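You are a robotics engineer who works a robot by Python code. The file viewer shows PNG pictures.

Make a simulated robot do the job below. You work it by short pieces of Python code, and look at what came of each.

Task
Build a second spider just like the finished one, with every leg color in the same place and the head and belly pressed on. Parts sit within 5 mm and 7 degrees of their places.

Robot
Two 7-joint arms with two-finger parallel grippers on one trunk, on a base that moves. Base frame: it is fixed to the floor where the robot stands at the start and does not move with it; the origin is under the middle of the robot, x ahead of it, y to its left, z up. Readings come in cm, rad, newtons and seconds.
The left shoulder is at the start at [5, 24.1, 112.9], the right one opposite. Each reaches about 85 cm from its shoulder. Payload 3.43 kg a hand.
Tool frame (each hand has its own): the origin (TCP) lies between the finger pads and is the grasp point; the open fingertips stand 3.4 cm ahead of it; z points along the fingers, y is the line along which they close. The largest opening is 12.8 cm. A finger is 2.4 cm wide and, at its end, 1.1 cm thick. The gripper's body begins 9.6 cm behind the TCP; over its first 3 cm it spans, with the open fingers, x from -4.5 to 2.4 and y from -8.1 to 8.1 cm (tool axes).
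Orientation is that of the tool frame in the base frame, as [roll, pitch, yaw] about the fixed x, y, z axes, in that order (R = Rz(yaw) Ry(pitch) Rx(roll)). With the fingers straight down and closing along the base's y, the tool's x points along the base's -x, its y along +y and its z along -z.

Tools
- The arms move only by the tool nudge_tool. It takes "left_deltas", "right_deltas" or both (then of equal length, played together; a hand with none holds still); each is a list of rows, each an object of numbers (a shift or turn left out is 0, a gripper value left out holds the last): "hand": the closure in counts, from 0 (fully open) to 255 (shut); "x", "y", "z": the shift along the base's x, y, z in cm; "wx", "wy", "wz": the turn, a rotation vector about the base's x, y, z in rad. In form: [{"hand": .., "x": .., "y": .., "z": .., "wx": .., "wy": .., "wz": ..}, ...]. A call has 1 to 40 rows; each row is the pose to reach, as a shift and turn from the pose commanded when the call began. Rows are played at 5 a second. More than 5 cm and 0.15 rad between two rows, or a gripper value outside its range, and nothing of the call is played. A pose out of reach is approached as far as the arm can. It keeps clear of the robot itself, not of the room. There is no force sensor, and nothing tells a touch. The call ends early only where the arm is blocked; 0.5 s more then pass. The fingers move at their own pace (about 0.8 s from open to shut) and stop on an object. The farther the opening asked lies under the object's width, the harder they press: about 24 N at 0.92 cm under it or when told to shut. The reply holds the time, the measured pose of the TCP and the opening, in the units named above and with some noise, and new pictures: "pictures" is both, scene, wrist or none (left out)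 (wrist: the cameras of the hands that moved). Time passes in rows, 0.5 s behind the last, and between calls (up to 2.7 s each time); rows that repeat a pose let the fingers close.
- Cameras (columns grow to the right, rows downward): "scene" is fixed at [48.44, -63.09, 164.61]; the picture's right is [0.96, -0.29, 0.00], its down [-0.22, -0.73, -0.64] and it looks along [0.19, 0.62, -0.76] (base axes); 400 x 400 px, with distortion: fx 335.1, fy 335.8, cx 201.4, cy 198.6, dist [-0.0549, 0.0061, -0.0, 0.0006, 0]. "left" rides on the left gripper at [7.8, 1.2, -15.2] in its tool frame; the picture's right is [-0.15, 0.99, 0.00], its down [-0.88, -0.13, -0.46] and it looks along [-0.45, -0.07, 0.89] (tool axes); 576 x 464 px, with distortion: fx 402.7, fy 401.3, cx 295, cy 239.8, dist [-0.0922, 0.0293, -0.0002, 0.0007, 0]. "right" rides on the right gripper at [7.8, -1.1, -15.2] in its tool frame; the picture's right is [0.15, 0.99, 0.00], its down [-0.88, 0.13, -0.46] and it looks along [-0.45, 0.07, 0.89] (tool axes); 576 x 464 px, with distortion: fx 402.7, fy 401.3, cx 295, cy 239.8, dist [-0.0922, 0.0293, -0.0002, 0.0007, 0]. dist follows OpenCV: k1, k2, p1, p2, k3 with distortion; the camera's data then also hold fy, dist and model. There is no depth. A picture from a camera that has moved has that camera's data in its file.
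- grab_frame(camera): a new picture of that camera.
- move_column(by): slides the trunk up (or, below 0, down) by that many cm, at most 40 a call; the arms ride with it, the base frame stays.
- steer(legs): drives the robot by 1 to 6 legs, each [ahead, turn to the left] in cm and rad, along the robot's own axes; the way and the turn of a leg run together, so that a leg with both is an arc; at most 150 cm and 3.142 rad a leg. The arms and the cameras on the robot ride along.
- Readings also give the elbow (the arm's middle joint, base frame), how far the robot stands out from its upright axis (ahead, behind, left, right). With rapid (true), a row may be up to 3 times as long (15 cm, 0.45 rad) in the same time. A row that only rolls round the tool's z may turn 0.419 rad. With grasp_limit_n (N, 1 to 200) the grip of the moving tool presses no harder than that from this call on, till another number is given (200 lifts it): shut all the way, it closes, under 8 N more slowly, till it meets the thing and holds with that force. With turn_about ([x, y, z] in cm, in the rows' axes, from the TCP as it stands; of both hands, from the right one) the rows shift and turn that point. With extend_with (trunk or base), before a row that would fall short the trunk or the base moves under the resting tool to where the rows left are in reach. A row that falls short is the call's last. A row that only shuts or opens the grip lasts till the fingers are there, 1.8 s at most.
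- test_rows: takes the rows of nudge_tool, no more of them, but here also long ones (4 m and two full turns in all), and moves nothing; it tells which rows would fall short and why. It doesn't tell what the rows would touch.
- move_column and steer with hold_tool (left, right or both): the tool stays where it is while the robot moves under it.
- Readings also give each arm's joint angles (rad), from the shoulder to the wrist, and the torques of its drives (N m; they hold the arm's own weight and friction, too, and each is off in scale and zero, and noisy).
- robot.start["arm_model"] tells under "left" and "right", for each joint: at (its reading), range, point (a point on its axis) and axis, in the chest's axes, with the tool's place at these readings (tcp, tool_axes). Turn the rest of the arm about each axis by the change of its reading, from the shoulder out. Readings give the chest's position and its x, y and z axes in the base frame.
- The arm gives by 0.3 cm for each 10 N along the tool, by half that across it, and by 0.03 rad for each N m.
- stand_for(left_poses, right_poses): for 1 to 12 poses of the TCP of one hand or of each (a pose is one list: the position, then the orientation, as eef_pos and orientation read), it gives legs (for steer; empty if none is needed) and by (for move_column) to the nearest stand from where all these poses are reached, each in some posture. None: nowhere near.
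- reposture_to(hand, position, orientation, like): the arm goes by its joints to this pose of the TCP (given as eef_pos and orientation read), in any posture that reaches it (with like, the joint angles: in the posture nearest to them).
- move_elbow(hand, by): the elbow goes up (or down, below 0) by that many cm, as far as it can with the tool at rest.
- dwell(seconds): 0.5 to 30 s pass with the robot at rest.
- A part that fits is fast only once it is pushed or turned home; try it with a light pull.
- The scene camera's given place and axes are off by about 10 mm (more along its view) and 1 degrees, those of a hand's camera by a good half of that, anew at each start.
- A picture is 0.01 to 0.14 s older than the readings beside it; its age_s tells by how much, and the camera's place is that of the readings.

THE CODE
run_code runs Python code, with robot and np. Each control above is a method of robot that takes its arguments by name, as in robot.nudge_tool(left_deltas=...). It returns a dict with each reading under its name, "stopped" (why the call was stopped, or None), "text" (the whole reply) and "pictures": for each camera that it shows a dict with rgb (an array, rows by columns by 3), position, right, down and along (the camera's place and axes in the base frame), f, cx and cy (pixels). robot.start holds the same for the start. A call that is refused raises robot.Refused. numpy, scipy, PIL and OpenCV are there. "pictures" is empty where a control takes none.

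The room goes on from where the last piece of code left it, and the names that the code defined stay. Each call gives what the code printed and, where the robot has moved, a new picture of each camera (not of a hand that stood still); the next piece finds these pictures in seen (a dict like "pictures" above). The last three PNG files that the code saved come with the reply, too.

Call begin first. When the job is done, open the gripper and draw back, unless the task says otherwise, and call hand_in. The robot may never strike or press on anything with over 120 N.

Request:
begin()

```text
The code runs in /workdir/runs/start0.
t: 0.0
left_eef_pos: [43.32, 8.02, 104.5]
left_orientation: [-3.141, 0.0, -3.14]
left_gripper_width: 12.79
left_joint angles: [1.915, 0.44, -1.529, 1.656, -1.241, 1.728, -1.892]
left_joint torques: [15.3, 1.31, 7.63, -0.72, -0.01, -0.01, -0.23]
left_elbow: [32.33, 35.27, 122.79]
right_eef_pos: [29.39, -22.93, 106.27]
right_orientation: [3.14, 0.0, -3.141]
right_gripper_width: 12.79
right_joint angles: [-0.218, 2.299, 0.705, 2.255, -0.784, 1.396, -2.183]
right_joint torques: [5.05, 4.9, 4.79, -4.98, -0.04, 0.04, -0.04]
right_elbow: [11.45, -46.41, 133.43]
trunk travel left (down, up): [-30.0, 10.1]
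robot x, y, heading: [-0.03, -0.28, -0.004]
stands out: [47.8, 28.0, 41.3, 53.5]
chest position: [-0.02, -0.02, 112.86]
chest axes: [[1.0, 0.0, 0.0], [0.0, 1.0, 0.0], [0.0, 0.0, 1.0]]
at 0 s; pictures: scene, right, left
```

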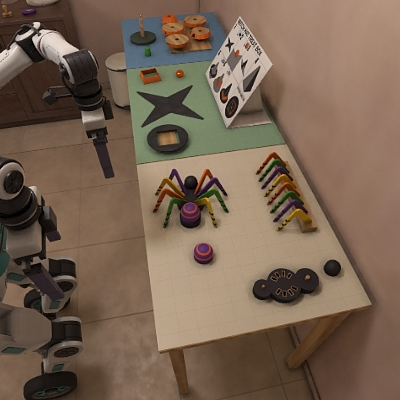

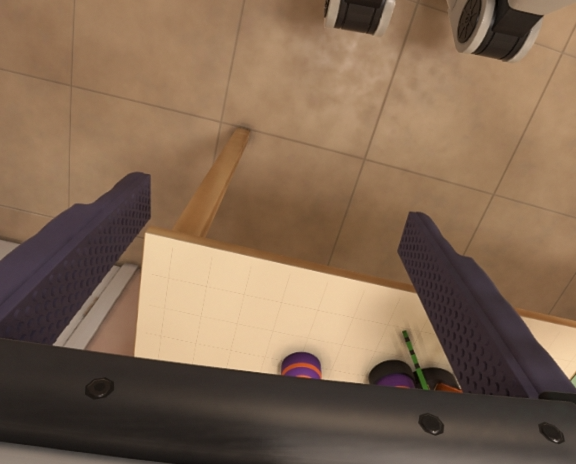

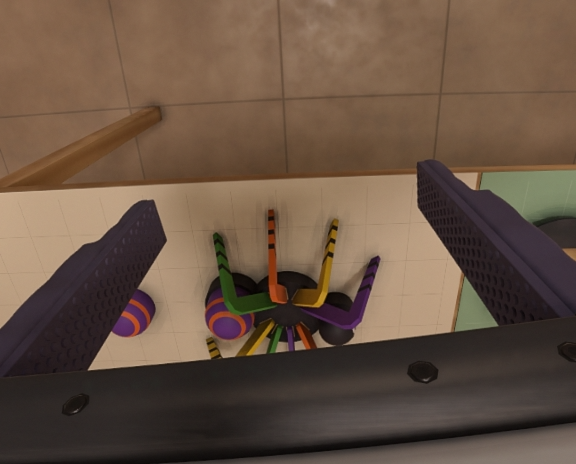

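```python
import numpy as np, cv2, os, json
from PIL import Image
s=robot.start
print(s.keys())
for k,v in s.items():
    if k not in('pictures','text','arm_model'): print(k,v)
print(s['arm_model'])
for c,p in s['pictures'].items():
    print(c,{k:(v if k!='rgb' else v.shape) for k,v in p.items()})
im=s['pictures']['scene']['rgb']
Image.fromarray(im[130:330,130:380]).resize((1250,1000),Image.LANCZOS).save('a.png')
print(os.getcwd(),os.listdir('.'))
```

```text
dict_keys(['stopped', 'text', 't', 'left_eef_pos', 'left_orientation', 'left_gripper_width', 'left_joint angles', 'left_joint torques', 'left_elbow', 'right_eef_pos', 'right_orientation', 'right_gripper_width', 'right_joint angles', 'right_joint torques', 'right_elbow', 'trunk travel left (down, up)', 'robot x, y, heading', 'stands out', 'chest position', 'chest axes', 'pictures', 'arm_model'])
stopped None
t 0.0
left_eef_pos [43.32, 8.02, 104.5]
left_orientation [-3.141, 0.0, -3.14]
left_gripper_width 12.79
left_joint angles [1.915, 0.44, -1.529, 1.656, -1.241, 1.728, -1.892]
left_joint torques [15.3, 1.31, 7.63, -0.72, -0.01, -0.01, -0.23]
left_elbow [32.33, 35.27, 122.79]
right_eef_pos [29.39, -22.93, 106.27]
right_orientation [3.14, 0.0, -3.141]
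right_gripper_width 12.79
right_joint angles [-0.218, 2.299, 0.705, 2.255, -0.784, 1.396, -2.183]
right_joint torques [5.05, 4.9, 4.79, -4.98, -0.04, 0.04, -0.04]
right_elbow [11.45, -46.41, 133.43]
trunk travel left (down, up) [-30.0, 10.1]
robot x, y, heading [-0.03, -0.28, -0.004]
stands out [47.8, 28.0, 41.3, 53.5]
chest position [-0.02, -0.02, 112.86]
chest axes [[1.0, 0.0, 0.0], [0.0, 1.0, 0.0], [0.0, 0.0, 1.0]]
{'left': {'at': [1.9148, 0.43947, -1.52873, 1.65562, -1.24145, 1.72753, -1.89106], 'range': [[-1.15192, 2.96706], [-0.40143, 2.56563], [-2.56563, 2.56563], [0.03491, 2.51327], [-2.86234, 2.86234], [-2.00713, 2.00713], [-3.00197, 3.00197]], 'point': [[5.0, 17.68, 0.0], [5.0, 24.12, 0.0], [12.92, 28.07, 2.84], [32.18, 35.49, 9.83], [36.95, 27.19, 11.97], [43.32, 8.08, 15.16], [43.32, 8.08, 9.66]], 'axis': [[0.0, -1.0, 0.0], [-0.3373, 0.0, 0.9414], [-0.852, -0.4254, -0.3052], [0.3538, -0.0381, -0.9345], [-0.3124, 0.937, -0.1565], [0.9486, 0.3163, 0.0002], [-0.0003, 0.0004, 1.0]], 'slides': [False, False, False, False, False, False, False], 'tcp': [43.33, 8.07, -8.44], 'tool_axes': [[-1.0, -0.0015, -0.0003], [-0.0015, 1.0, -0.0004], [0.0003, -0.0004, -1.0]]}, 'right': {'at': [-0.21782, 2.29842, 0.70529, 2.25549, -0.7833, 1.39644, -2.18253], 'range': [[-1.15192, 2.96706], [-0.40143, 2.56563], [-2.56563, 2.56563], [0.03491, 2.51327], [-2.86234, 2.86234], [-2.00713, 2.00713], [-3.00197, 3.00197]], 'point': [[5.0, -17.67, 0.0], [5.0, -24.11, 0.0], [6.34, -31.06, 6.04], [11.15, -46.4, 20.75], [17.88, -39.27, 20.49], [29.43, -22.83, 16.98], [29.43, -22.82, 11.48]], 'axis': [[0.0, -1.0, 0.0], [-0.9764, 0.0, 0.2162], [0.1438, -0.7468, 0.6493], [-0.51, 0.5064, 0.6953], [0.566, 0.8063, -0.1721], [-0.8184, 0.5746, 0.0002], [0.0006, 0.0013, -1.0]], 'slides': [False, False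, False, False, False, False, False], 'tcp': [29.44, -22.8, -6.62], 'tool_axes': [[-1.0, 0.0003, -0.0006], [0.0003, 1.0, 0.0013], [0.0006, 0.0013, -1.0]]}}
scene {'position': array([ 48.44, -63.09, 164.61]), 'right': array([ 0.9561, -0.293 ,  0.    ]), 'down': array([-0.2241, -0.7313, -0.6441]), 'along': array([ 0.1887,  0.6159, -0.7649]), 'f': 335.1, 'cx': 201.4, 'cy': 198.6, 'fy': 335.8, 'dist': array([-0.0549,  0.0061, -0.    ,  0.0006,  0.    ]), 'model': 'radial', 'age_s': 0.018, 'rgb': (400, 400, 3)}
right {'position': array([ 21.79, -24.16, 121.45]), 'right': array([-0.1459,  0.9893,  0.0022]), 'down': array([0.8804, 0.1289, 0.4564]), 'along': array([ 0.4513,  0.0685, -0.8898]), 'f': 402.7, 'cx': 295.0, 'cy': 239.8, 'fy': 401.3, 'dist': array([-0.0922,  0.0293, -0.0002,  0.0007,  0.    ]), 'model': 'radial', 'age_s': 0.02, 'rgb': (464, 576, 3)}
left {'position': array([ 35.5 ,   9.15, 119.68]), 'right': array([ 1.439e-01,  9.896e-01, -5.000e-04]), 'down': array([ 0.8801, -0.1277,  0.4574]), 'along': array([ 0.4526, -0.0663, -0.8893]), 'f': 402.7, 'cx': 295.0, 'cy': 239.8, 'fy': 401.3, 'dist': array([-0.0922,  0.0293, -0.0002,  0.0007,  0.    ]), 'model': 'radial', 'age_s': 0.019, 'rgb': (464, 576, 3)}
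/workdir/runs/start0 ['now.json', '.link', '.new', 'a.png', '.mark', '.shown', 'printed.txt', 'pics']
at 0 s; pictures: a.png
```

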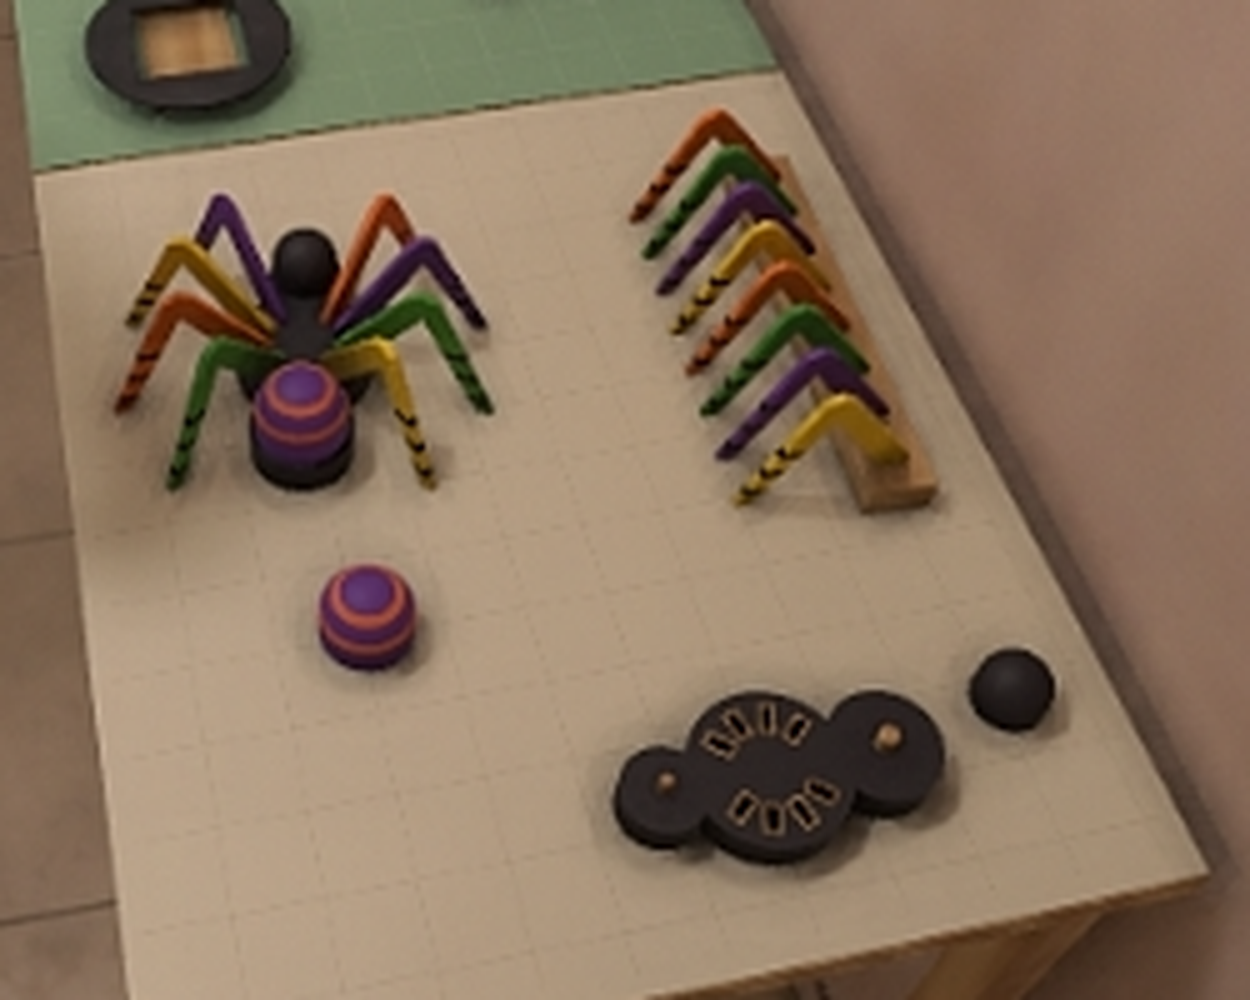

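```python
from scipy.spatial.transform import Rotation as Rot
from scipy.optimize import least_squares
from PIL import ImageDraw
np.set_printoptions(precision=3,suppress=True,linewidth=150)
def Kof(p): return np.array([[p['f'],0,p['cx']],[0,p['fy'],p['cy']],[0,0,1.]])
def Rof(p): return np.array([p['right'],p['down'],p['along']],float)
def ray(p,uv):
    n=cv2.undistortPoints(np.array(uv,float).reshape(-1,1,2),Kof(p),np.array(p['dist'],float)).reshape(-1,2)
    d=np.c_[n,np.ones(len(n))]@Rof(p)
    d/=np.linalg.norm(d,axis=1)[:,None]
    return d[0] if np.ndim(uv)==1 else d
def proj(p,X):
    X=np.array(X,float);one=X.ndim==1
    c=(X.reshape(-1,3)-p['position'])@Rof(p).T
    x=c[:,0]/c[:,2];y=c[:,1]/c[:,2];k1,k2,p1,p2,k3=p['dist'];r2=x*x+y*y
    f=1+k1*r2+k2*r2*r2+k3*r2**3
    xd=x*f+2*p1*x*y+p2*(r2+2*x*x);yd=y*f+p1*(r2+2*y*y)+2*p2*x*y
    o=np.c_[p['f']*xd+p['cx'],p['fy']*yd+p['cy']]
    return o[0] if one else o
def onz(p,uv,z):
    d=ray(p,uv);t=(z-p['position'][2])/d[...,2]
    return p['position']+d*np.asarray(t)[...,None]
def tri(obs):
    A=np.zeros((3,3));b=np.zeros(3)
    for p,uv in obs:
        d=ray(p,uv);M=np.eye(3)-np.outer(d,d);A+=M;b+=M@p['position']
    X=np.linalg.solve(A,b)
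    return X,[np.round(proj(p,X)-uv,1) for p,uv in obs]
P=s['pictures']
print(tri([(P['scene'],(159.5,351)),(P['right'],(146,232))]))
print(tri([(P['scene'],(137,165)),(P['left'],(480,172))]))
print(tri([(P['scene'],(164.5,227.5)),(P['left'],(217,235)),(P['right'],(405,331))]))
print(tri([(P['left'],(217,235)),(P['right'],(405,331))]))
```

```text
(array([ 45.15 , -38.056,  79.376]), [array([-1.4,  2.3]), array([3.2, 4.2])])
(array([51.255, 26.84 , 79.674]), [array([-1. ,  1.2]), array([3. , 4.5])])
(array([54.96 , -2.943, 78.853]), [array([0.2, 2.7]), array([-1.9,  4.8]), array([ 7.6, -0. ])])
(array([55.604, -3.251, 77.415]), [array([-1. ,  4.3]), array([ 1.6, -3.4])])
at 0 s; pictures: none, as the robot has not moved
```

```python
def sc(u,v): return (130+u/5-0.4,130+v/5-0.4)
for n,(u,v),z in [('belly',(368,615),81.5),('head',(1012,688),81),('peg small',(667,785),81.5),('peg big',(888,740),81.5),('body c',(770,770),81),('rack near',(897,485),81),('rack far',(765,160),81),('yellow tip',(740,500),79),('orange tip',(633,217),79),('ref head',(305,262),83),('ref belly',(302,410),83.5),('corner',(1207,875),79),('corner2',(780,72),79),('corner3',(35,175),79)]:
    print(n,onz(P['scene'],sc(u,v),z))
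```

```text
belly [ 63.533 -15.579  81.5  ]
head [ 96.751 -30.529  81.   ]
peg small [ 75.678 -30.27   81.5  ]
peg big [ 88.27  -31.463  81.5  ]
body c [ 81.524 -30.938  81.   ]
rack near [ 97.303 -16.127  81.   ]
rack far [102.192  12.306  81.   ]
yellow tip [ 88.516 -13.111  79.   ]
orange tip [91.788 11.52  79.   ]
ref head [67.25  10.555 83.   ]
ref belly [63.586 -1.726 83.5  ]
corner [102.122 -42.874  79.   ]
corner2 [108.993  22.744  79.   ]
corner3 [51.624 28.332 79.   ]
at 0 s; pictures: none, as the robot has not moved
```

```python
im=P['scene']['rgb']
Image.fromarray(im).resize((1200,1200),Image.LANCZOS).save('a.png')
for uv,z in [((77,385),10),((80,330),20),((75,270),20),((50,330),25),((185,393),0),((293,366),0)]:
    print(uv,onz(P['scene'],uv,z))
for uv,z in [((360,32),10),((500,60),10),((243,130),0)]:
    print(uv,onz(P['right'],uv,z))
print(onz(P['left'],(158,113),0))
d=[np.pi,0,np.pi]
print(robot.stand_for(right_poses=[[97,10,86]+d,[93,-15,86]+d,[82,-31,86]+d,[63,-15,82]+d,[97,-30,81]+d])['text'])
```

```text
(77, 385) [  7.021 -20.564  10.   ]
(80, 330) [12.662 -1.764 20.   ]
(75, 270) [12.559 28.233 20.   ]
(50, 330) [ 1.745 -0.393 25.   ]
(185, 393) [ 49.681 -34.446   0.   ]
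(293, 366) [ 99.826 -38.443   0.   ]
(360, 32) [17.804 -8.048 10.   ]
(500, 60) [18.187 29.632 10.   ]
(243, 130) [ 48.972 -35.631   0.   ]
[ 49.246 -33.421   0.   ]
legs: [[30.0, 0.0], [0.0, 1.571]]
by: -20.0
at 0 s; pictures: scene, a.png
```

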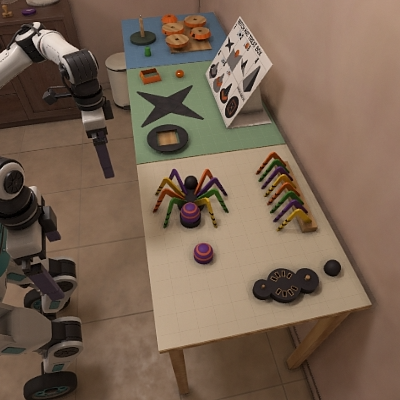

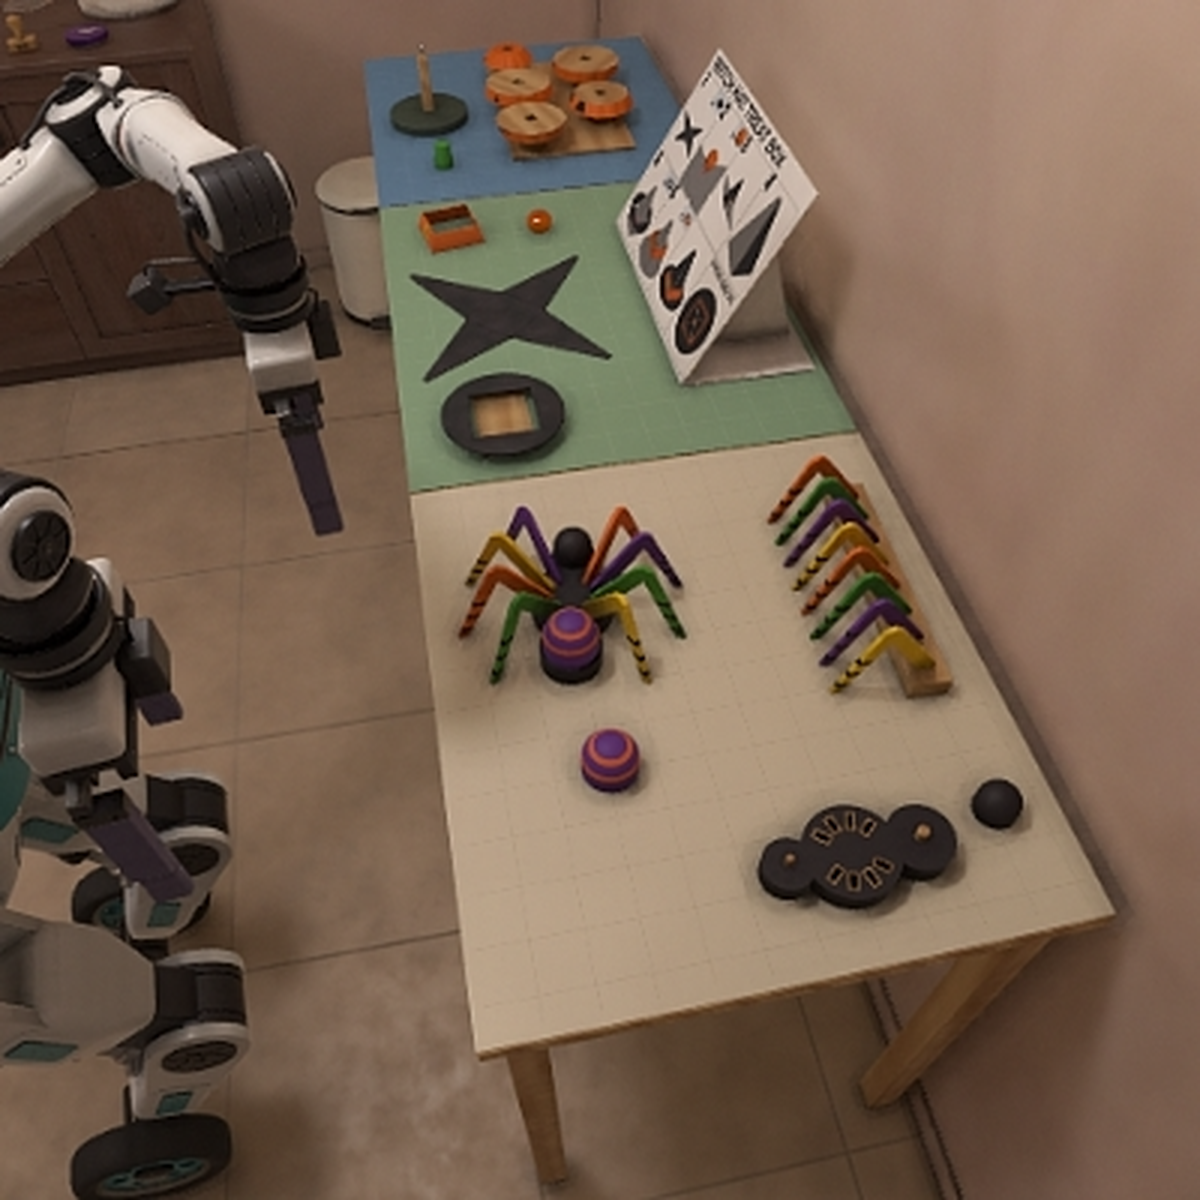

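```python
print(tri([(P['scene'],(80,335)),(P['right'],(360,32))]))
print(tri([(P['scene'],(76,275)),(P['right'],(500,60))]))
r=robot.steer(legs=[[15,0]])
print(r['text'])
im=r['pictures']['scene']['rgb']
Image.fromarray(im).resize((1200,1200),Image.LANCZOS).save('a.png')
```

```text
(array([ 18.635, -13.156,  43.303]), [array([ 0.9, -1.1]), array([-1.2, -2.4])])
(array([18.688, 13.116, 41.932]), [array([ 0.9, -2.8]), array([-4.6, -4.1])])
t: 1.7
left_eef_pos: [58.62, 8.04, 104.5]
left_orientation: [-3.141, 0.0, -3.14]
left_gripper_width: 12.79
left_joint angles: [1.915, 0.44, -1.529, 1.656, -1.241, 1.728, -1.892]
left_joint torques: [15.38, 2.35, 7.84, -1.2, 0.01, 0.02, -0.27]
left_elbow: [47.52, 35.73, 122.76]
right_eef_pos: [44.69, -22.81, 106.35]
right_orientation: [3.14, 0.0, -3.141]
right_gripper_width: 12.79
right_joint angles: [-0.218, 2.299, 0.705, 2.255, -0.784, 1.396, -2.183]
right_joint torques: [5.55, 4.66, 5.01, -4.98, -0.06, 0.02, -0.02]
right_elbow: [26.32, -46.48, 133.78]
trunk travel left (down, up): [-30.0, 10.1]
robot x, y, heading: [15.4, -0.04, 0.004]
stands out: [47.8, 28.0, 41.3, 53.5]
chest position: [15.08, 0.01, 112.72]
chest axes: [[1.0, 0.0, -0.0003], [0.0, 1.0, 0.0], [0.0003, 0.0, 1.0]]
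at 2 s; pictures: scene, right, left, a.png
```

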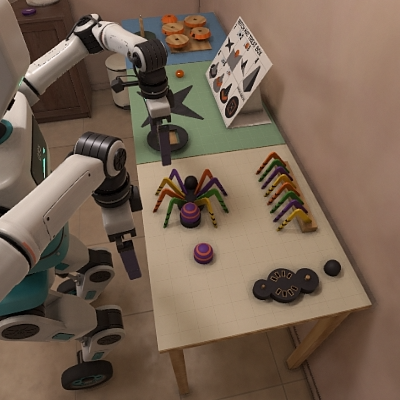

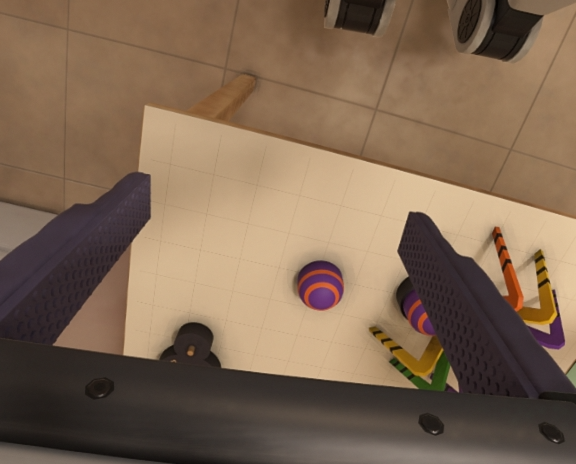

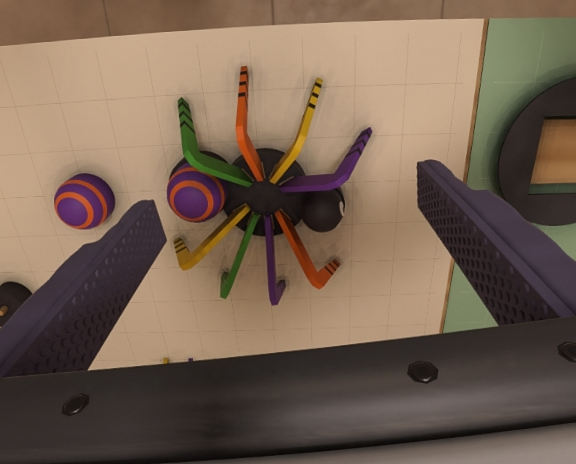

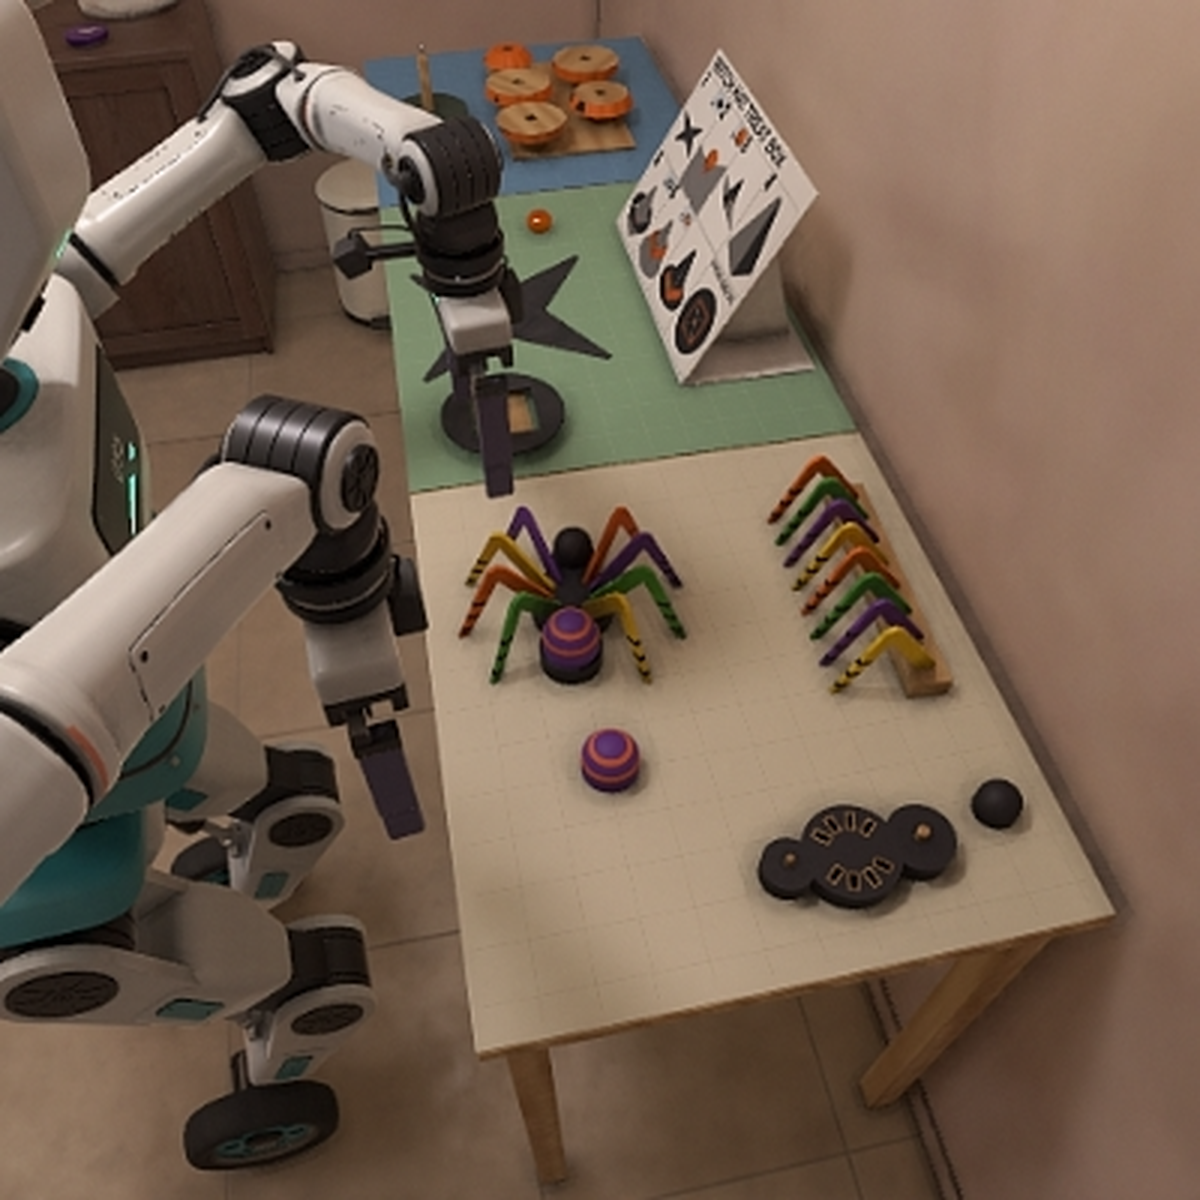

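```python
def ony(p,uv,y):
    d=ray(p,uv);t=(y-p['position'][1])/d[1]
    return p['position']+d*t
S=seen['scene']
for uv,y in [((48,165),0),((48,165),-5),((69,240),0),((69,240),-5),((50,290),-12),((20,330),-20),((88,378),-21)]:
    print(uv,y,ony(S,uv,y))
def crop(p,box,k=4,name='a.png',gain=1.0,gamma=1.0,grid=False):
    x0,y0,x1,y1=[int(b) for b in box]
    im=p['rgb'] if isinstance(p,dict) else p
    im=np.clip(255*(np.clip(im*gain/255.,0,1))**gamma,0,255).astype(np.uint8)
    I=Image.fromarray(im).crop((x0,y0,x1,y1)).resize(((x1-x0)*k,(y1-y0)*k),Image.BICUBIC)
    if grid:
        d=ImageDraw.Draw(I)
        for x in range((x0//20+1)*20,x1,20):
            X=(x-x0+.5)*k; d.line([X,0,X,8],fill='cyan'); d.text((X+2,8),str(x),fill='cyan')
        for y in range((y0//20+1)*20,y1,20):
            Y=(y-y0+.5)*k; d.line([0,Y,8,Y],fill='cyan'); d.text((10,Y-5),str(y),fill='cyan')
    if name: I.save(name)
    return I
crop(seen['left'],(140,50,400,320),4,gamma=0.7,grid=True)
L0=P['left'];L1=seen['left'];R0=P['right'];R1=seen['right']
print(tri([(L0,(480,172)),(L1,(487,19))]))
print(tri([(R0,(146,232)),(R1,(145,105))]))
print(tri([(L0,(217,235)),(L1,(183,99))]))
```

```text
(48, 165) 0 [ 30.718   0.    111.165]
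(48, 165) -5 [ 32.123  -5.    115.401]
(69, 240) 0 [26.731  0.    81.534]
(69, 240) -5 [28.451 -5.    88.118]
(50, 290) -12 [ 19.33  -12.     76.725]
(20, 330) -20 [ 10.033 -20.     73.711]
(88, 378) -21 [ 13.348 -21.     16.679]
(array([51.374, 27.293, 77.967]), [array([0.6, 0. ]), array([-0.7,  0.1])])
(array([ 45.41 , -38.873,  77.961]), [array([0.2, 0. ]), array([-0.3, -0. ])])
(array([54.444, -2.525, 78.72 ]), [array([ 0.8, -0.2]), array([-0.9,  0.2])])
at 2 s; pictures: a.png
```

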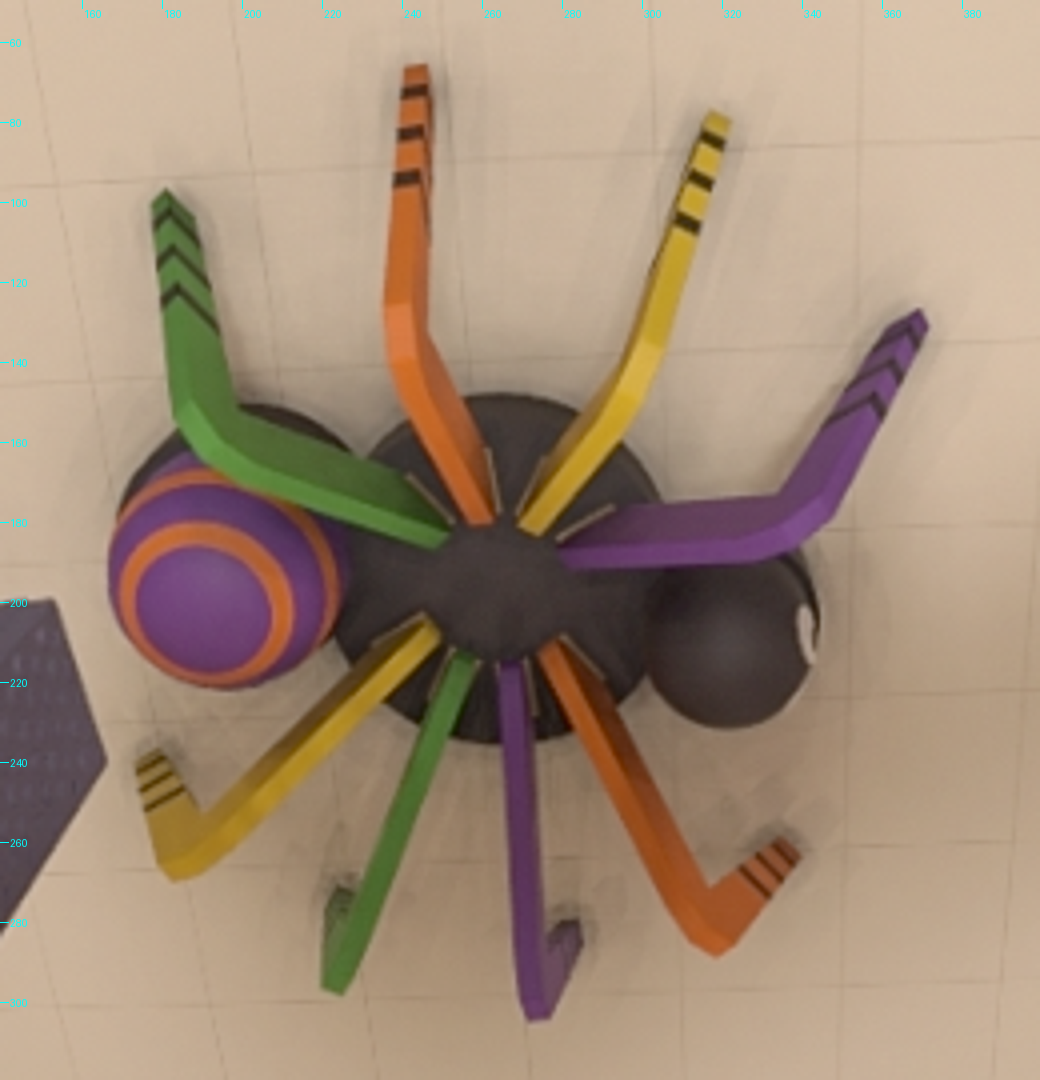

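```python
rs=[robot.dwell(seconds=0.5) for i in range(8)]
for k in ['left_eef_pos','right_eef_pos','right_orientation','chest position','robot x, y, heading','right_joint angles','right_joint torques','right_gripper_width']:
    a=np.array([r[k] for r in rs]); 
    if 'orient' in k: a=np.unwrap(a,axis=0)
    print(k,a.mean(0),a.std(0))
g=[robot.grab_frame(camera='right') for i in range(3)]
print(g[0].keys(), g[0]['text'])
for x in g: print(x['pictures']['right']['position'],x['pictures']['right']['along'])
AM=s['arm_model']
def fk(hand,q,allpts=False):
    m=AM[hand];R=np.eye(3);t=np.zeros(3);pts=[]
    for i in range(7):
        ax=np.array(m['axis'][i]);ax=ax/np.linalg.norm(ax);p=np.array(m['point'][i])
        Ri=Rot.from_rotvec(ax*(q[i]-m['at'][i])).as_matrix()
        pts.append(R@p+t)
        t=R@(p-Ri@p)+t;R=R@Ri
    T=R@np.array(m['tcp'])+t;Rt=R@np.array(m['tool_axes']).T
    return (T,Rt,np.array(pts)) if allpts else (T,Rt)
print(fk('right',rs[0]['right_joint angles']))
for q4 in [0.035,0.3,0.5,0.8,1.0]:
    q=np.array(AM['right']['at']);q[3]=q4
    pts=fk('right',q,True)[2];print(q4,np.linalg.norm(pts[5]-pts[1]))
```

```text
left_eef_pos [ 58.66    8.051 104.52 ] [0.    0.003 0.   ]
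right_eef_pos [ 44.729 -22.81  106.366] [0.003 0.    0.005]
right_orientation [ 3.14   0.    -3.141] [0. 0. 0.]
chest position [ 15.111   0.01  112.725] [0.003 0.    0.005]
robot x, y, heading [15.355 -0.049  0.001] [0.036 0.003 0.001]
right_joint angles [-0.218  2.299  0.705  2.255 -0.784  1.396 -2.183] [0. 0. 0. 0. 0. 0. 0.]
right_joint torques [ 5.145  4.966  5.008 -5.129 -0.057  0.044 -0.035] [0.084 0.138 0.096 0.097 0.015 0.015 0.012]
right_gripper_width 12.79 0.0
dict_keys(['stopped', 'text', 'taken', 'pictures']) taken
[ 37.02 -24.1  121.37] [ 0.45   0.067 -0.89 ]
[ 37.02 -24.1  121.37] [ 0.45   0.067 -0.89 ]
[ 37.02 -24.1  121.37] [ 0.45   0.067 -0.89 ]
(array([ 29.472, -22.806,  -6.62 ]), array([[-1.   ,  0.   ,  0.001],
       [ 0.   ,  1.   ,  0.001],
       [-0.001,  0.001, -1.   ]]))
0.035 61.06297176053813
0.3 60.91521593228667
0.5 60.09595100899513
0.8 57.74572403067508
1.0 55.45420405298387
at 6 s; pictures: scene
```

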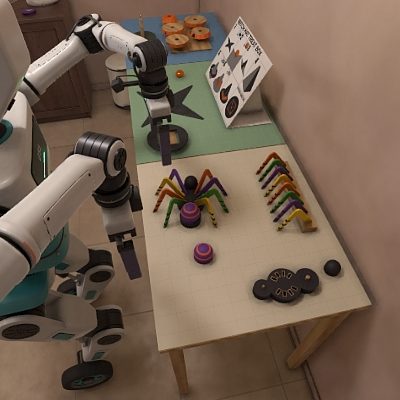

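```python
import pickle
ST={'r':rs[-1]}
LOG=[]   # all pictures with tool poses
def pose(hand,r=None):
    r=r or ST['r']
    return np.array(r[hand+'_eef_pos'],float),Rot.from_euler('xyz',r[hand+'_orientation']).as_matrix()
def keep(r,tag=''):
    ST['r']=r
    if r.get('stopped'): print('STOPPED:',r['stopped'])
    return r
def Rdown(yaw=0.,tilt=0.,roll=0.):
    # yaw 0: camera on the -x side; tilt>0: fingers lean away from the camera side (wrist towards camera side)
    return (Rot.from_euler('z',yaw)*Rot.from_euler('y',-tilt)*Rot.from_euler('x',roll)*Rot.from_euler('xyz',[np.pi,0,np.pi])).as_matrix()
def mkrows(p0,R0,wps,step=2.5,astep=0.12,hand=None,hold=0):
    rows=[];pp,RR=p0,R0
    for (p,R) in wps:
        p=np.array(p,float)
        rv=Rot.from_matrix(R@RR.T).as_rotvec()
        n=max(1,int(np.ceil(max(np.linalg.norm(p-pp)/step,np.linalg.norm(rv)/astep))))
        for i in range(1,n+1):
            pi=pp+(p-pp)*i/n;Ri=Rot.from_rotvec(rv*i/n).as_matrix()@RR
            d=pi-p0;w=Rot.from_matrix(Ri@R0.T).as_rotvec()
            row=dict(x=float(d[0]),y=float(d[1]),z=float(d[2]),wx=float(w[0]),wy=float(w[1]),wz=float(w[2]))
            if hand is not None: row['hand']=hand
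            rows.append(row)
        pp,RR=p,R
    rows+= [dict(rows[-1]) for i in range(hold)]
    return rows
def go(hand,p=None,R=None,step=2.5,astep=0.12,grip=None,hold=1,via=(),**kw):
    p0,R0=pose(hand)
    p=p0 if p is None else np.array(p,float);R=R0 if R is None else R
    rows=mkrows(p0,R0,list(via)+[(p,R)],step,astep,grip,hold)
    assert len(rows)<=40,len(rows)
    r=keep(robot.nudge_tool(**{hand+'_deltas':rows},**kw))
    p1,R1=pose(hand)
    e=Rot.from_matrix(R1@R.T).as_rotvec()
    if np.linalg.norm(p1-p)>0.25 or np.linalg.norm(e)>0.02: print('  off target',hand,p1-p,e)
    return r
def test(hand,p,R,via=()):
    p0,R0=pose(hand)
    rows=mkrows(p0,R0,list(via)+[(p,R)],4.5,0.14)
    return robot.test_rows(**{hand+'_deltas':rows})['text']
def snap(cam,tag=''):
    p=dict(robot.grab_frame(camera=cam)['pictures'][cam]);p['tag']=tag;p['cam']=cam
    if cam!='scene':
        p['tcp'],p['Rt']=pose(cam);p['q']=ST['r'][cam+'_joint angles'];p['w']=ST['r'][cam+'_gripper_width']
    p['id']=len(LOG);LOG.append(p);return p
def info(hand):
    r=ST['r'];print(hand,r[hand+'_eef_pos'],r[hand+'_orientation'],'w',r[hand+'_gripper_width'],'q',r[hand+'_joint angles'],'elbow',r[hand+'_elbow'],'chest',r['chest position'])
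print(Rdown(0,0.3))
snap('left');snap('right');snap('scene')
print(test('left',[58,8,106],Rdown(-2.2)))
print(test('left',[58,8,106],Rdown(2.2)))
```

```text
[[-0.955  0.     0.296]
 [ 0.     1.     0.   ]
 [-0.296  0.    -0.955]]
left hand would fall short: row 10, 11, 12, 13, 14, 15, 16 (row 10: joint 6, 7 at its end (1 is at the shoulder); short by 0.2 cm and 0.175 rad; another posture of the arm reaches the last pose; with extend_with the robot looks for a place from which the rows are in reach)
every row is in reach
at 6 s; pictures: scene
```

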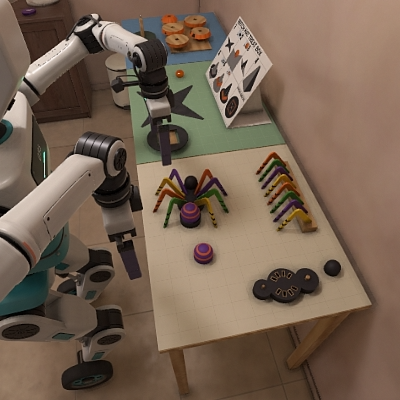

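```python
for y in [1.05,2.1,3.1]:
    go('left',[58,8,104.5],Rdown(y));p=snap('left','ref yaw %.1f'%y);info('left')
    Image.fromarray(p['rgb']).save('y%d.png'%int(y))
```

```text
left [58.0, 8.18, 104.46] [3.141, 0.004, -2.089] w 12.79 q [2.0, 0.442, -1.63, 1.679, -1.173, 1.658, -0.845] elbow [46.57, 35.36, 124.58] chest [15.12, 0.01, 112.73]
left [57.88, 7.79, 104.45] [-3.139, -0.004, -1.04] w 12.79 q [2.094, 0.431, -1.749, 1.682, -1.098, 1.569, 0.169] elbow [45.59, 35.39, 127.19] chest [15.12, 0.01, 112.69]
left [57.98, 8.04, 104.52] [3.139, -0.004, -0.045] w 12.79 q [2.21, 0.408, -1.899, 1.681, -1.0, 1.475, 1.103] elbow [44.0, 34.66, 129.66] chest [15.26, 0.04, 112.84]
at 13 s; pictures: scene, left, y1.png, y2.png, y3.png
```

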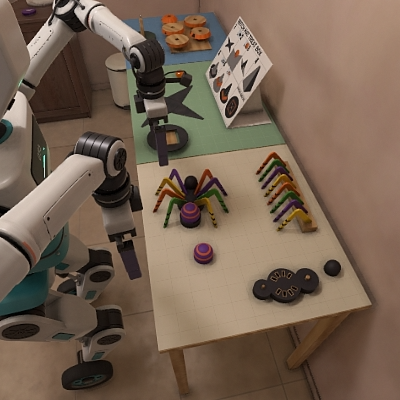

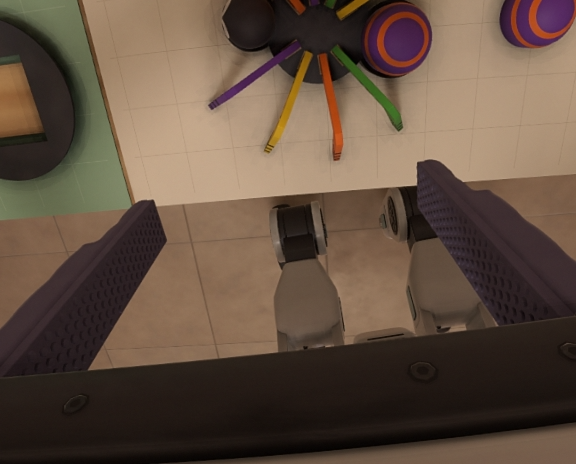

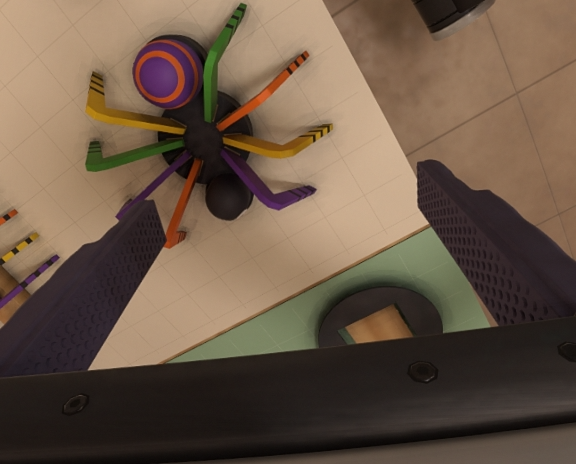

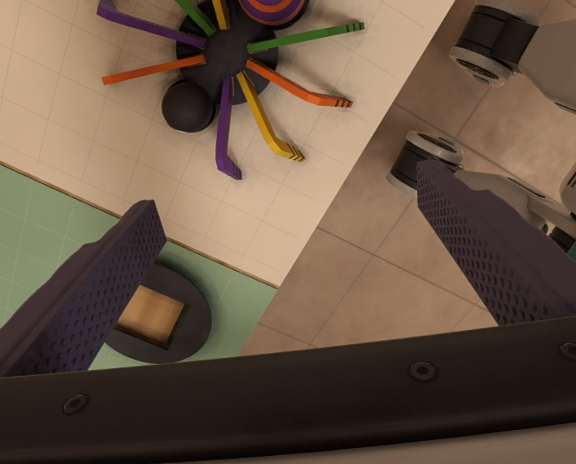

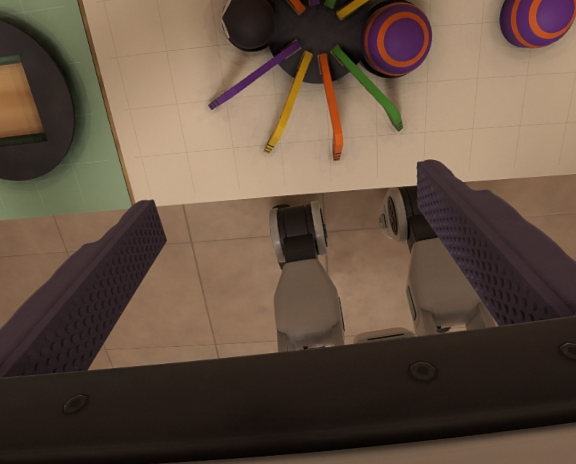

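```python
go('left',[56,8,104.5],Rdown(3.1,0.45));pa=snap('left','torso');info('left')
go('left',[56,20,104.5],Rdown(3.1+0.5,0.45));pb=snap('left','torso');info('left')
crop(pa,(0,0,576,464),2,'a.png',gamma=0.7,grid=True);crop(pb,(0,0,576,464),2,'b.png',gamma=0.7,grid=True)
```

```text
left [55.98, 7.92, 104.42] [3.139, 0.452, -0.044] w 12.79 q [2.04, 0.286, -1.883, 1.321, -0.73, 1.801, 0.946] elbow [47.45, 31.08, 126.04] chest [15.24, 0.04, 112.84]
left [56.12, 20.0, 104.59] [3.14, 0.452, 0.455] w 12.79 q [2.14, 0.712, -2.005, 1.529, -0.728, 1.723, 1.203] elbow [41.72, 43.26, 125.54] chest [15.31, -0.06, 112.99]
at 15 s; pictures: scene, left, a.png, b.png
```

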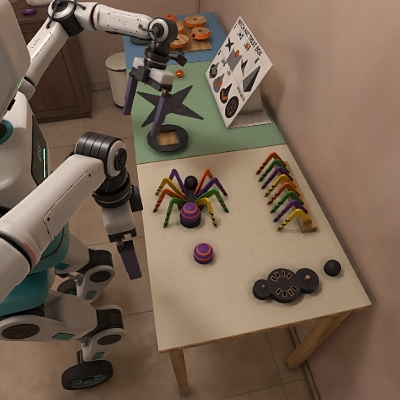

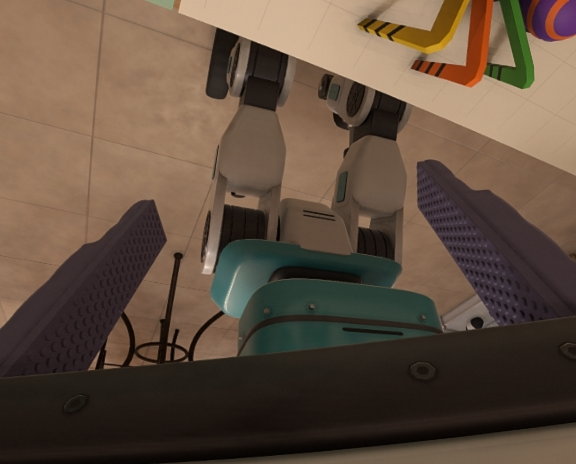

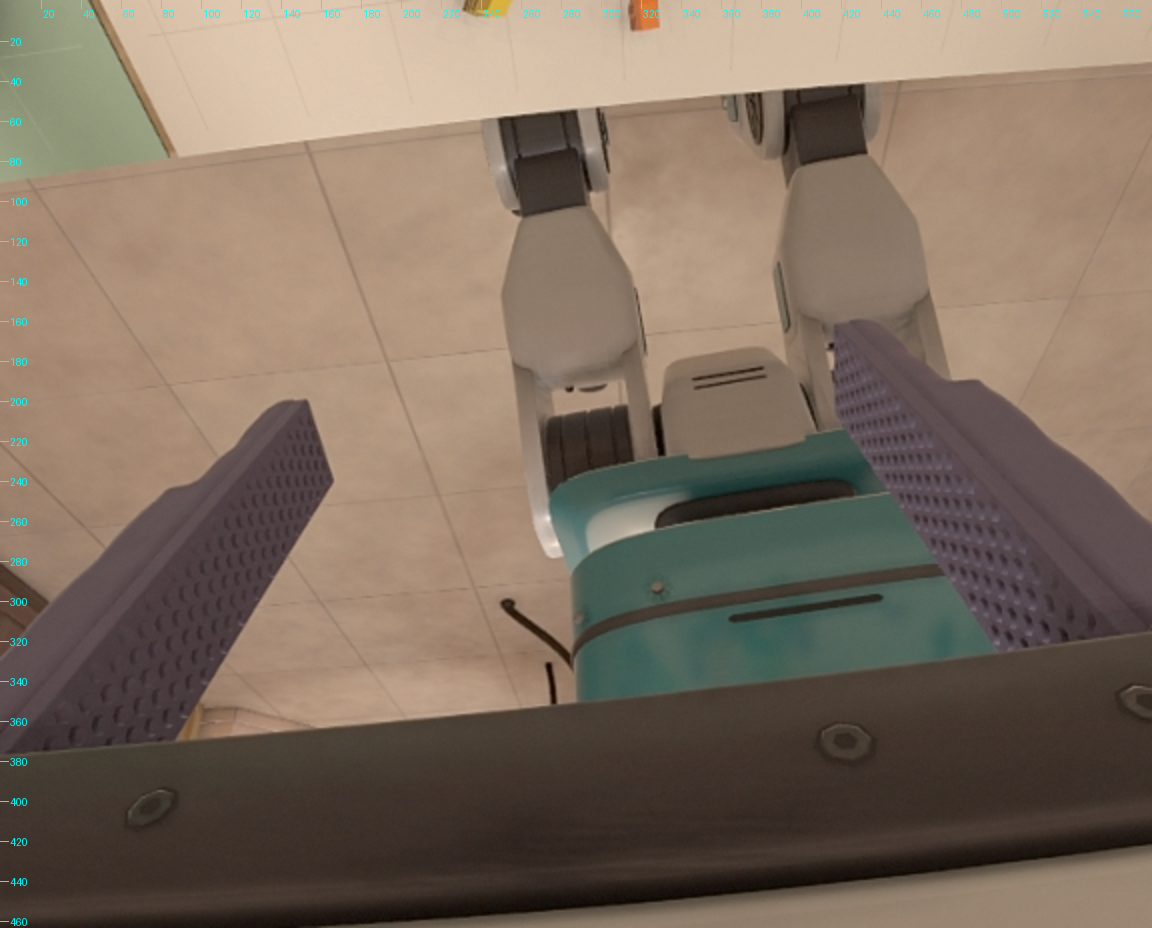

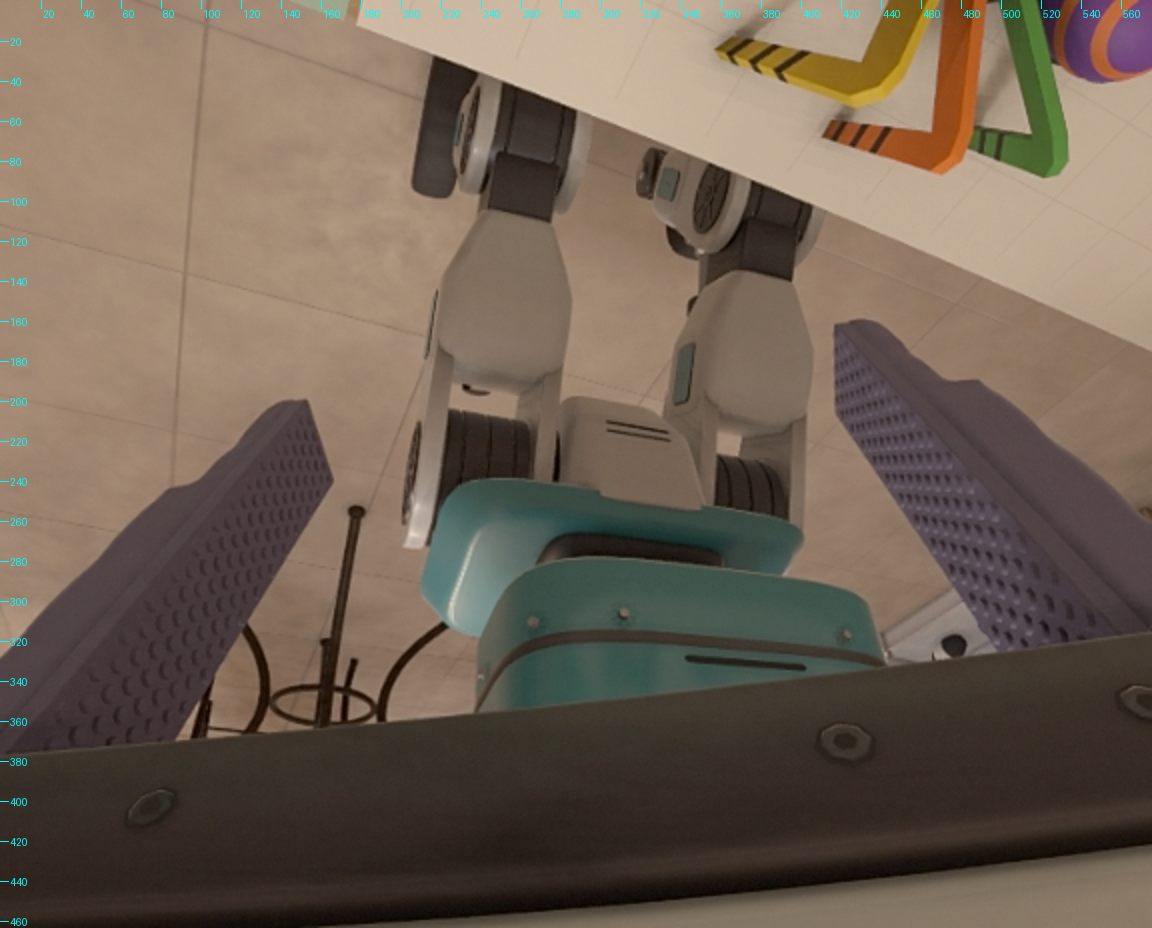

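```python
c=np.array([15.3,0,0])
for n,a,b in [('screw',(328.5,293.5),(311.5,305.5)),('screw2',(290,308),(266,310)),('slot l',(365,308.5),(342,329)),('slot r',(441,298.5),(402,333)),('vent l',(346,189),(303,210)),('vent r',(382,183),(334,215)),('skirt notch',(344,228),(300,245)),('thigh',(262,107),(240,103)),('knee',(258,77),(248,76)),('hipL',(277,277),(206,272))]:
    X,e=tri([(pa,a),(pb,b)]);print(n,X-c,e)
```

```text
screw [13.265  8.029 92.084] [array([-0.1, -0.5]), array([-0. ,  0.6])]
screw2 [10.71  13.021 91.902] [array([-0.1, -0.5]), array([-0. ,  0.5])]
slot l [12.982  4.216 94.616] [array([0. , 0.4]), array([ 0. , -0.3])]
slot r [12.92  -4.223 94.609] [array([-0.2, -0.6]), array([0. , 0.5])]
vent l [ 1.927  3.02  65.666] [array([-0. ,  0.1]), array([ 0. , -0.1])]
vent r [ 1.561 -3.418 65.261] [array([-0. , -0.1]), array([0. , 0.1])]
skirt notch [ 2.825  4.617 74.805] [array([-0.1, -0.5]), array([-0. ,  0.5])]
thigh [ 7.464 16.543 44.702] [array([0.1, 0.6]), array([ 0.1, -0.7])]
knee [12.429 16.086 42.145] [array([0.3, 1.7]), array([ 0.4, -1.8])]
hipL [-10.523  18.426  73.739] [array([-0. , -0.1]), array([-0. ,  0.1])]
at 15 s; pictures: none, as the robot has not moved
```

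```python
go('left',[50,24,107],Rdown(3.1,0.0));info('left')
print(test('right',[50,-22,106],Rdown(-2.0)))
go('right',[50,-22,106],Rdown(-1.6));info('right')
go('right',[50,-22,106],Rdown(-3.14));info('right')
r=keep(robot.steer(legs=[[0,0.3],[14,0]]));print(r['text'])
```

```text
left [49.81, 24.12, 107.01] [3.139, -0.004, -0.038] w 12.79 q [2.4, 0.986, -1.915, 2.073, -1.014, 1.679, 1.002] elbow [33.18, 48.94, 126.45] chest [15.26, -0.01, 112.98]
every row is in reach
right [49.99, -22.03, 105.94] [-3.138, -0.001, 1.539] w 12.79 q [-0.379, 2.393, 0.737, 2.084, -0.819, 1.37, -0.648] elbow [30.47, -43.96, 134.07] chest [15.29, -0.03, 112.94]
right [50.09, -21.96, 105.83] [3.139, 0.002, 0.004] w 12.79 q [-0.375, 2.398, 0.733, 2.084, -0.817, 1.365, 0.89] elbow [30.56, -44.13, 134.38] chest [15.29, -0.03, 112.97]
t: 25.3
left_eef_pos: [55.19, 37.58, 106.8]
left_orientation: [-3.137, 0.003, 0.264]
left_gripper_width: 12.79
left_joint angles: [2.396, 0.977, -1.915, 2.07, -1.014, 1.681, 1.007]
left_joint torques: [10.53, -2.26, 7.12, -2.3, 0.12, 0.13, -0.26]
left_elbow: [31.97, 56.39, 126.26]
right_eef_pos: [68.74, -6.53, 105.89]
right_orientation: [3.14, 0.007, 0.308]
right_gripper_width: 12.79
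right_joint angles: [-0.375, 2.398, 0.733, 2.084, -0.815, 1.367, 0.885]
right_joint torques: [6.87, 4.68, 5.97, -4.78, 0.08, 0.18, -0.08]
right_elbow: [56.21, -33.43, 134.32]
trunk travel left (down, up): [-30.0, 10.1]
robot x, y, heading: [29.0, 4.1, 0.303]
stands out: [45.1, 28.0, 55.4, 51.3]
chest position: [29.2, 4.25, 112.81]
chest axes: [[0.9553, 0.2957, -0.0028], [-0.2957, 0.9553, 0.0], [0.0026, 0.0008, 1.0]]
at 25 s; pictures: scene, right, left
```

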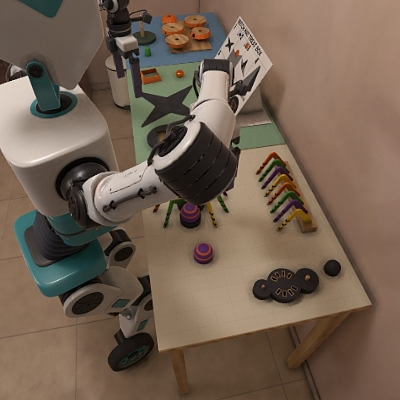

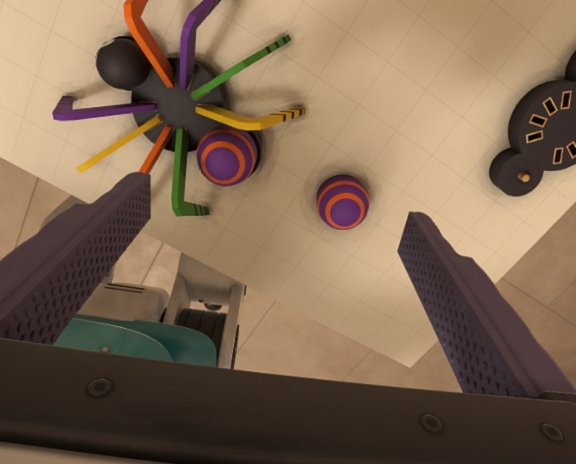

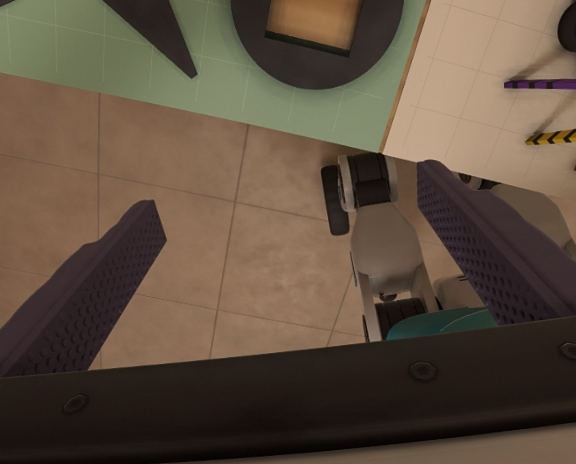

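```python
edge=lambda y:45.41+(y+38.87)*(51.37-45.41)/(27.29+38.87)
for uv in [(216,348),(205,335),(170,325),(215,362)]:
    X=onz(seen['right'],uv,75);print(uv,X,'gap',edge(X[1])-X[0])
gap=min(edge(X[1])-X[0] for X in [onz(seen['right'],uv,75) for uv in [(216,348),(205,335),(170,325)]])
if gap>10:
    r=keep(robot.steer(legs=[[6,0]]));print(r['text'])
```

```text
(216, 348) [ 32.555 -10.821  75.   ] gap 15.381920752960461
(205, 335) [34.236 -8.453 75.   ] gap 13.91436314915692
(170, 325) [33.706 -3.168 75.   ] gap 14.92059391981335
(215, 362) [ 29.756 -11.691  75.   ] gap 18.102725046363716
STOPPED: stopped in leg 1: the robot was blocked (the scanner: something stands in the base's way); the commanded pose is now the measured one
t: 28.6
left_eef_pos: [58.51, 38.72, 106.92]
left_orientation: [-3.138, 0.0, 0.264]
left_gripper_width: 12.79
left_joint angles: [2.398, 0.977, -1.915, 2.072, -1.016, 1.681, 1.009]
left_joint torques: [10.46, -2.55, 7.25, -2.15, -0.07, 0.05, -0.29]
left_elbow: [35.66, 57.28, 126.6]
right_eef_pos: [72.23, -5.39, 105.87]
right_orientation: [3.141, 0.0, 0.307]
right_gripper_width: 12.79
right_joint angles: [-0.374, 2.398, 0.733, 2.086, -0.817, 1.365, 0.887]
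right_joint torques: [6.64, 4.2, 5.55, -4.91, -0.14, -0.02, -0.04]
right_elbow: [59.92, -32.48, 134.45]
trunk travel left (down, up): [-30.0, 10.1]
robot x, y, heading: [32.55, 5.52, 0.301]
stands out: [44.8, 28.0, 55.4, 51.3]
chest position: [32.42, 5.33, 112.77]
chest axes: [[0.9553, 0.2956, 0.0], [-0.2956, 0.9553, 0.0], [0.0, 0.0, 1.0]]
stopped in leg 1: the robot was blocked (the scanner: something stands in the base's way); the commanded pose is now the measured one
at 29 s; pictures: scene, right, left
```

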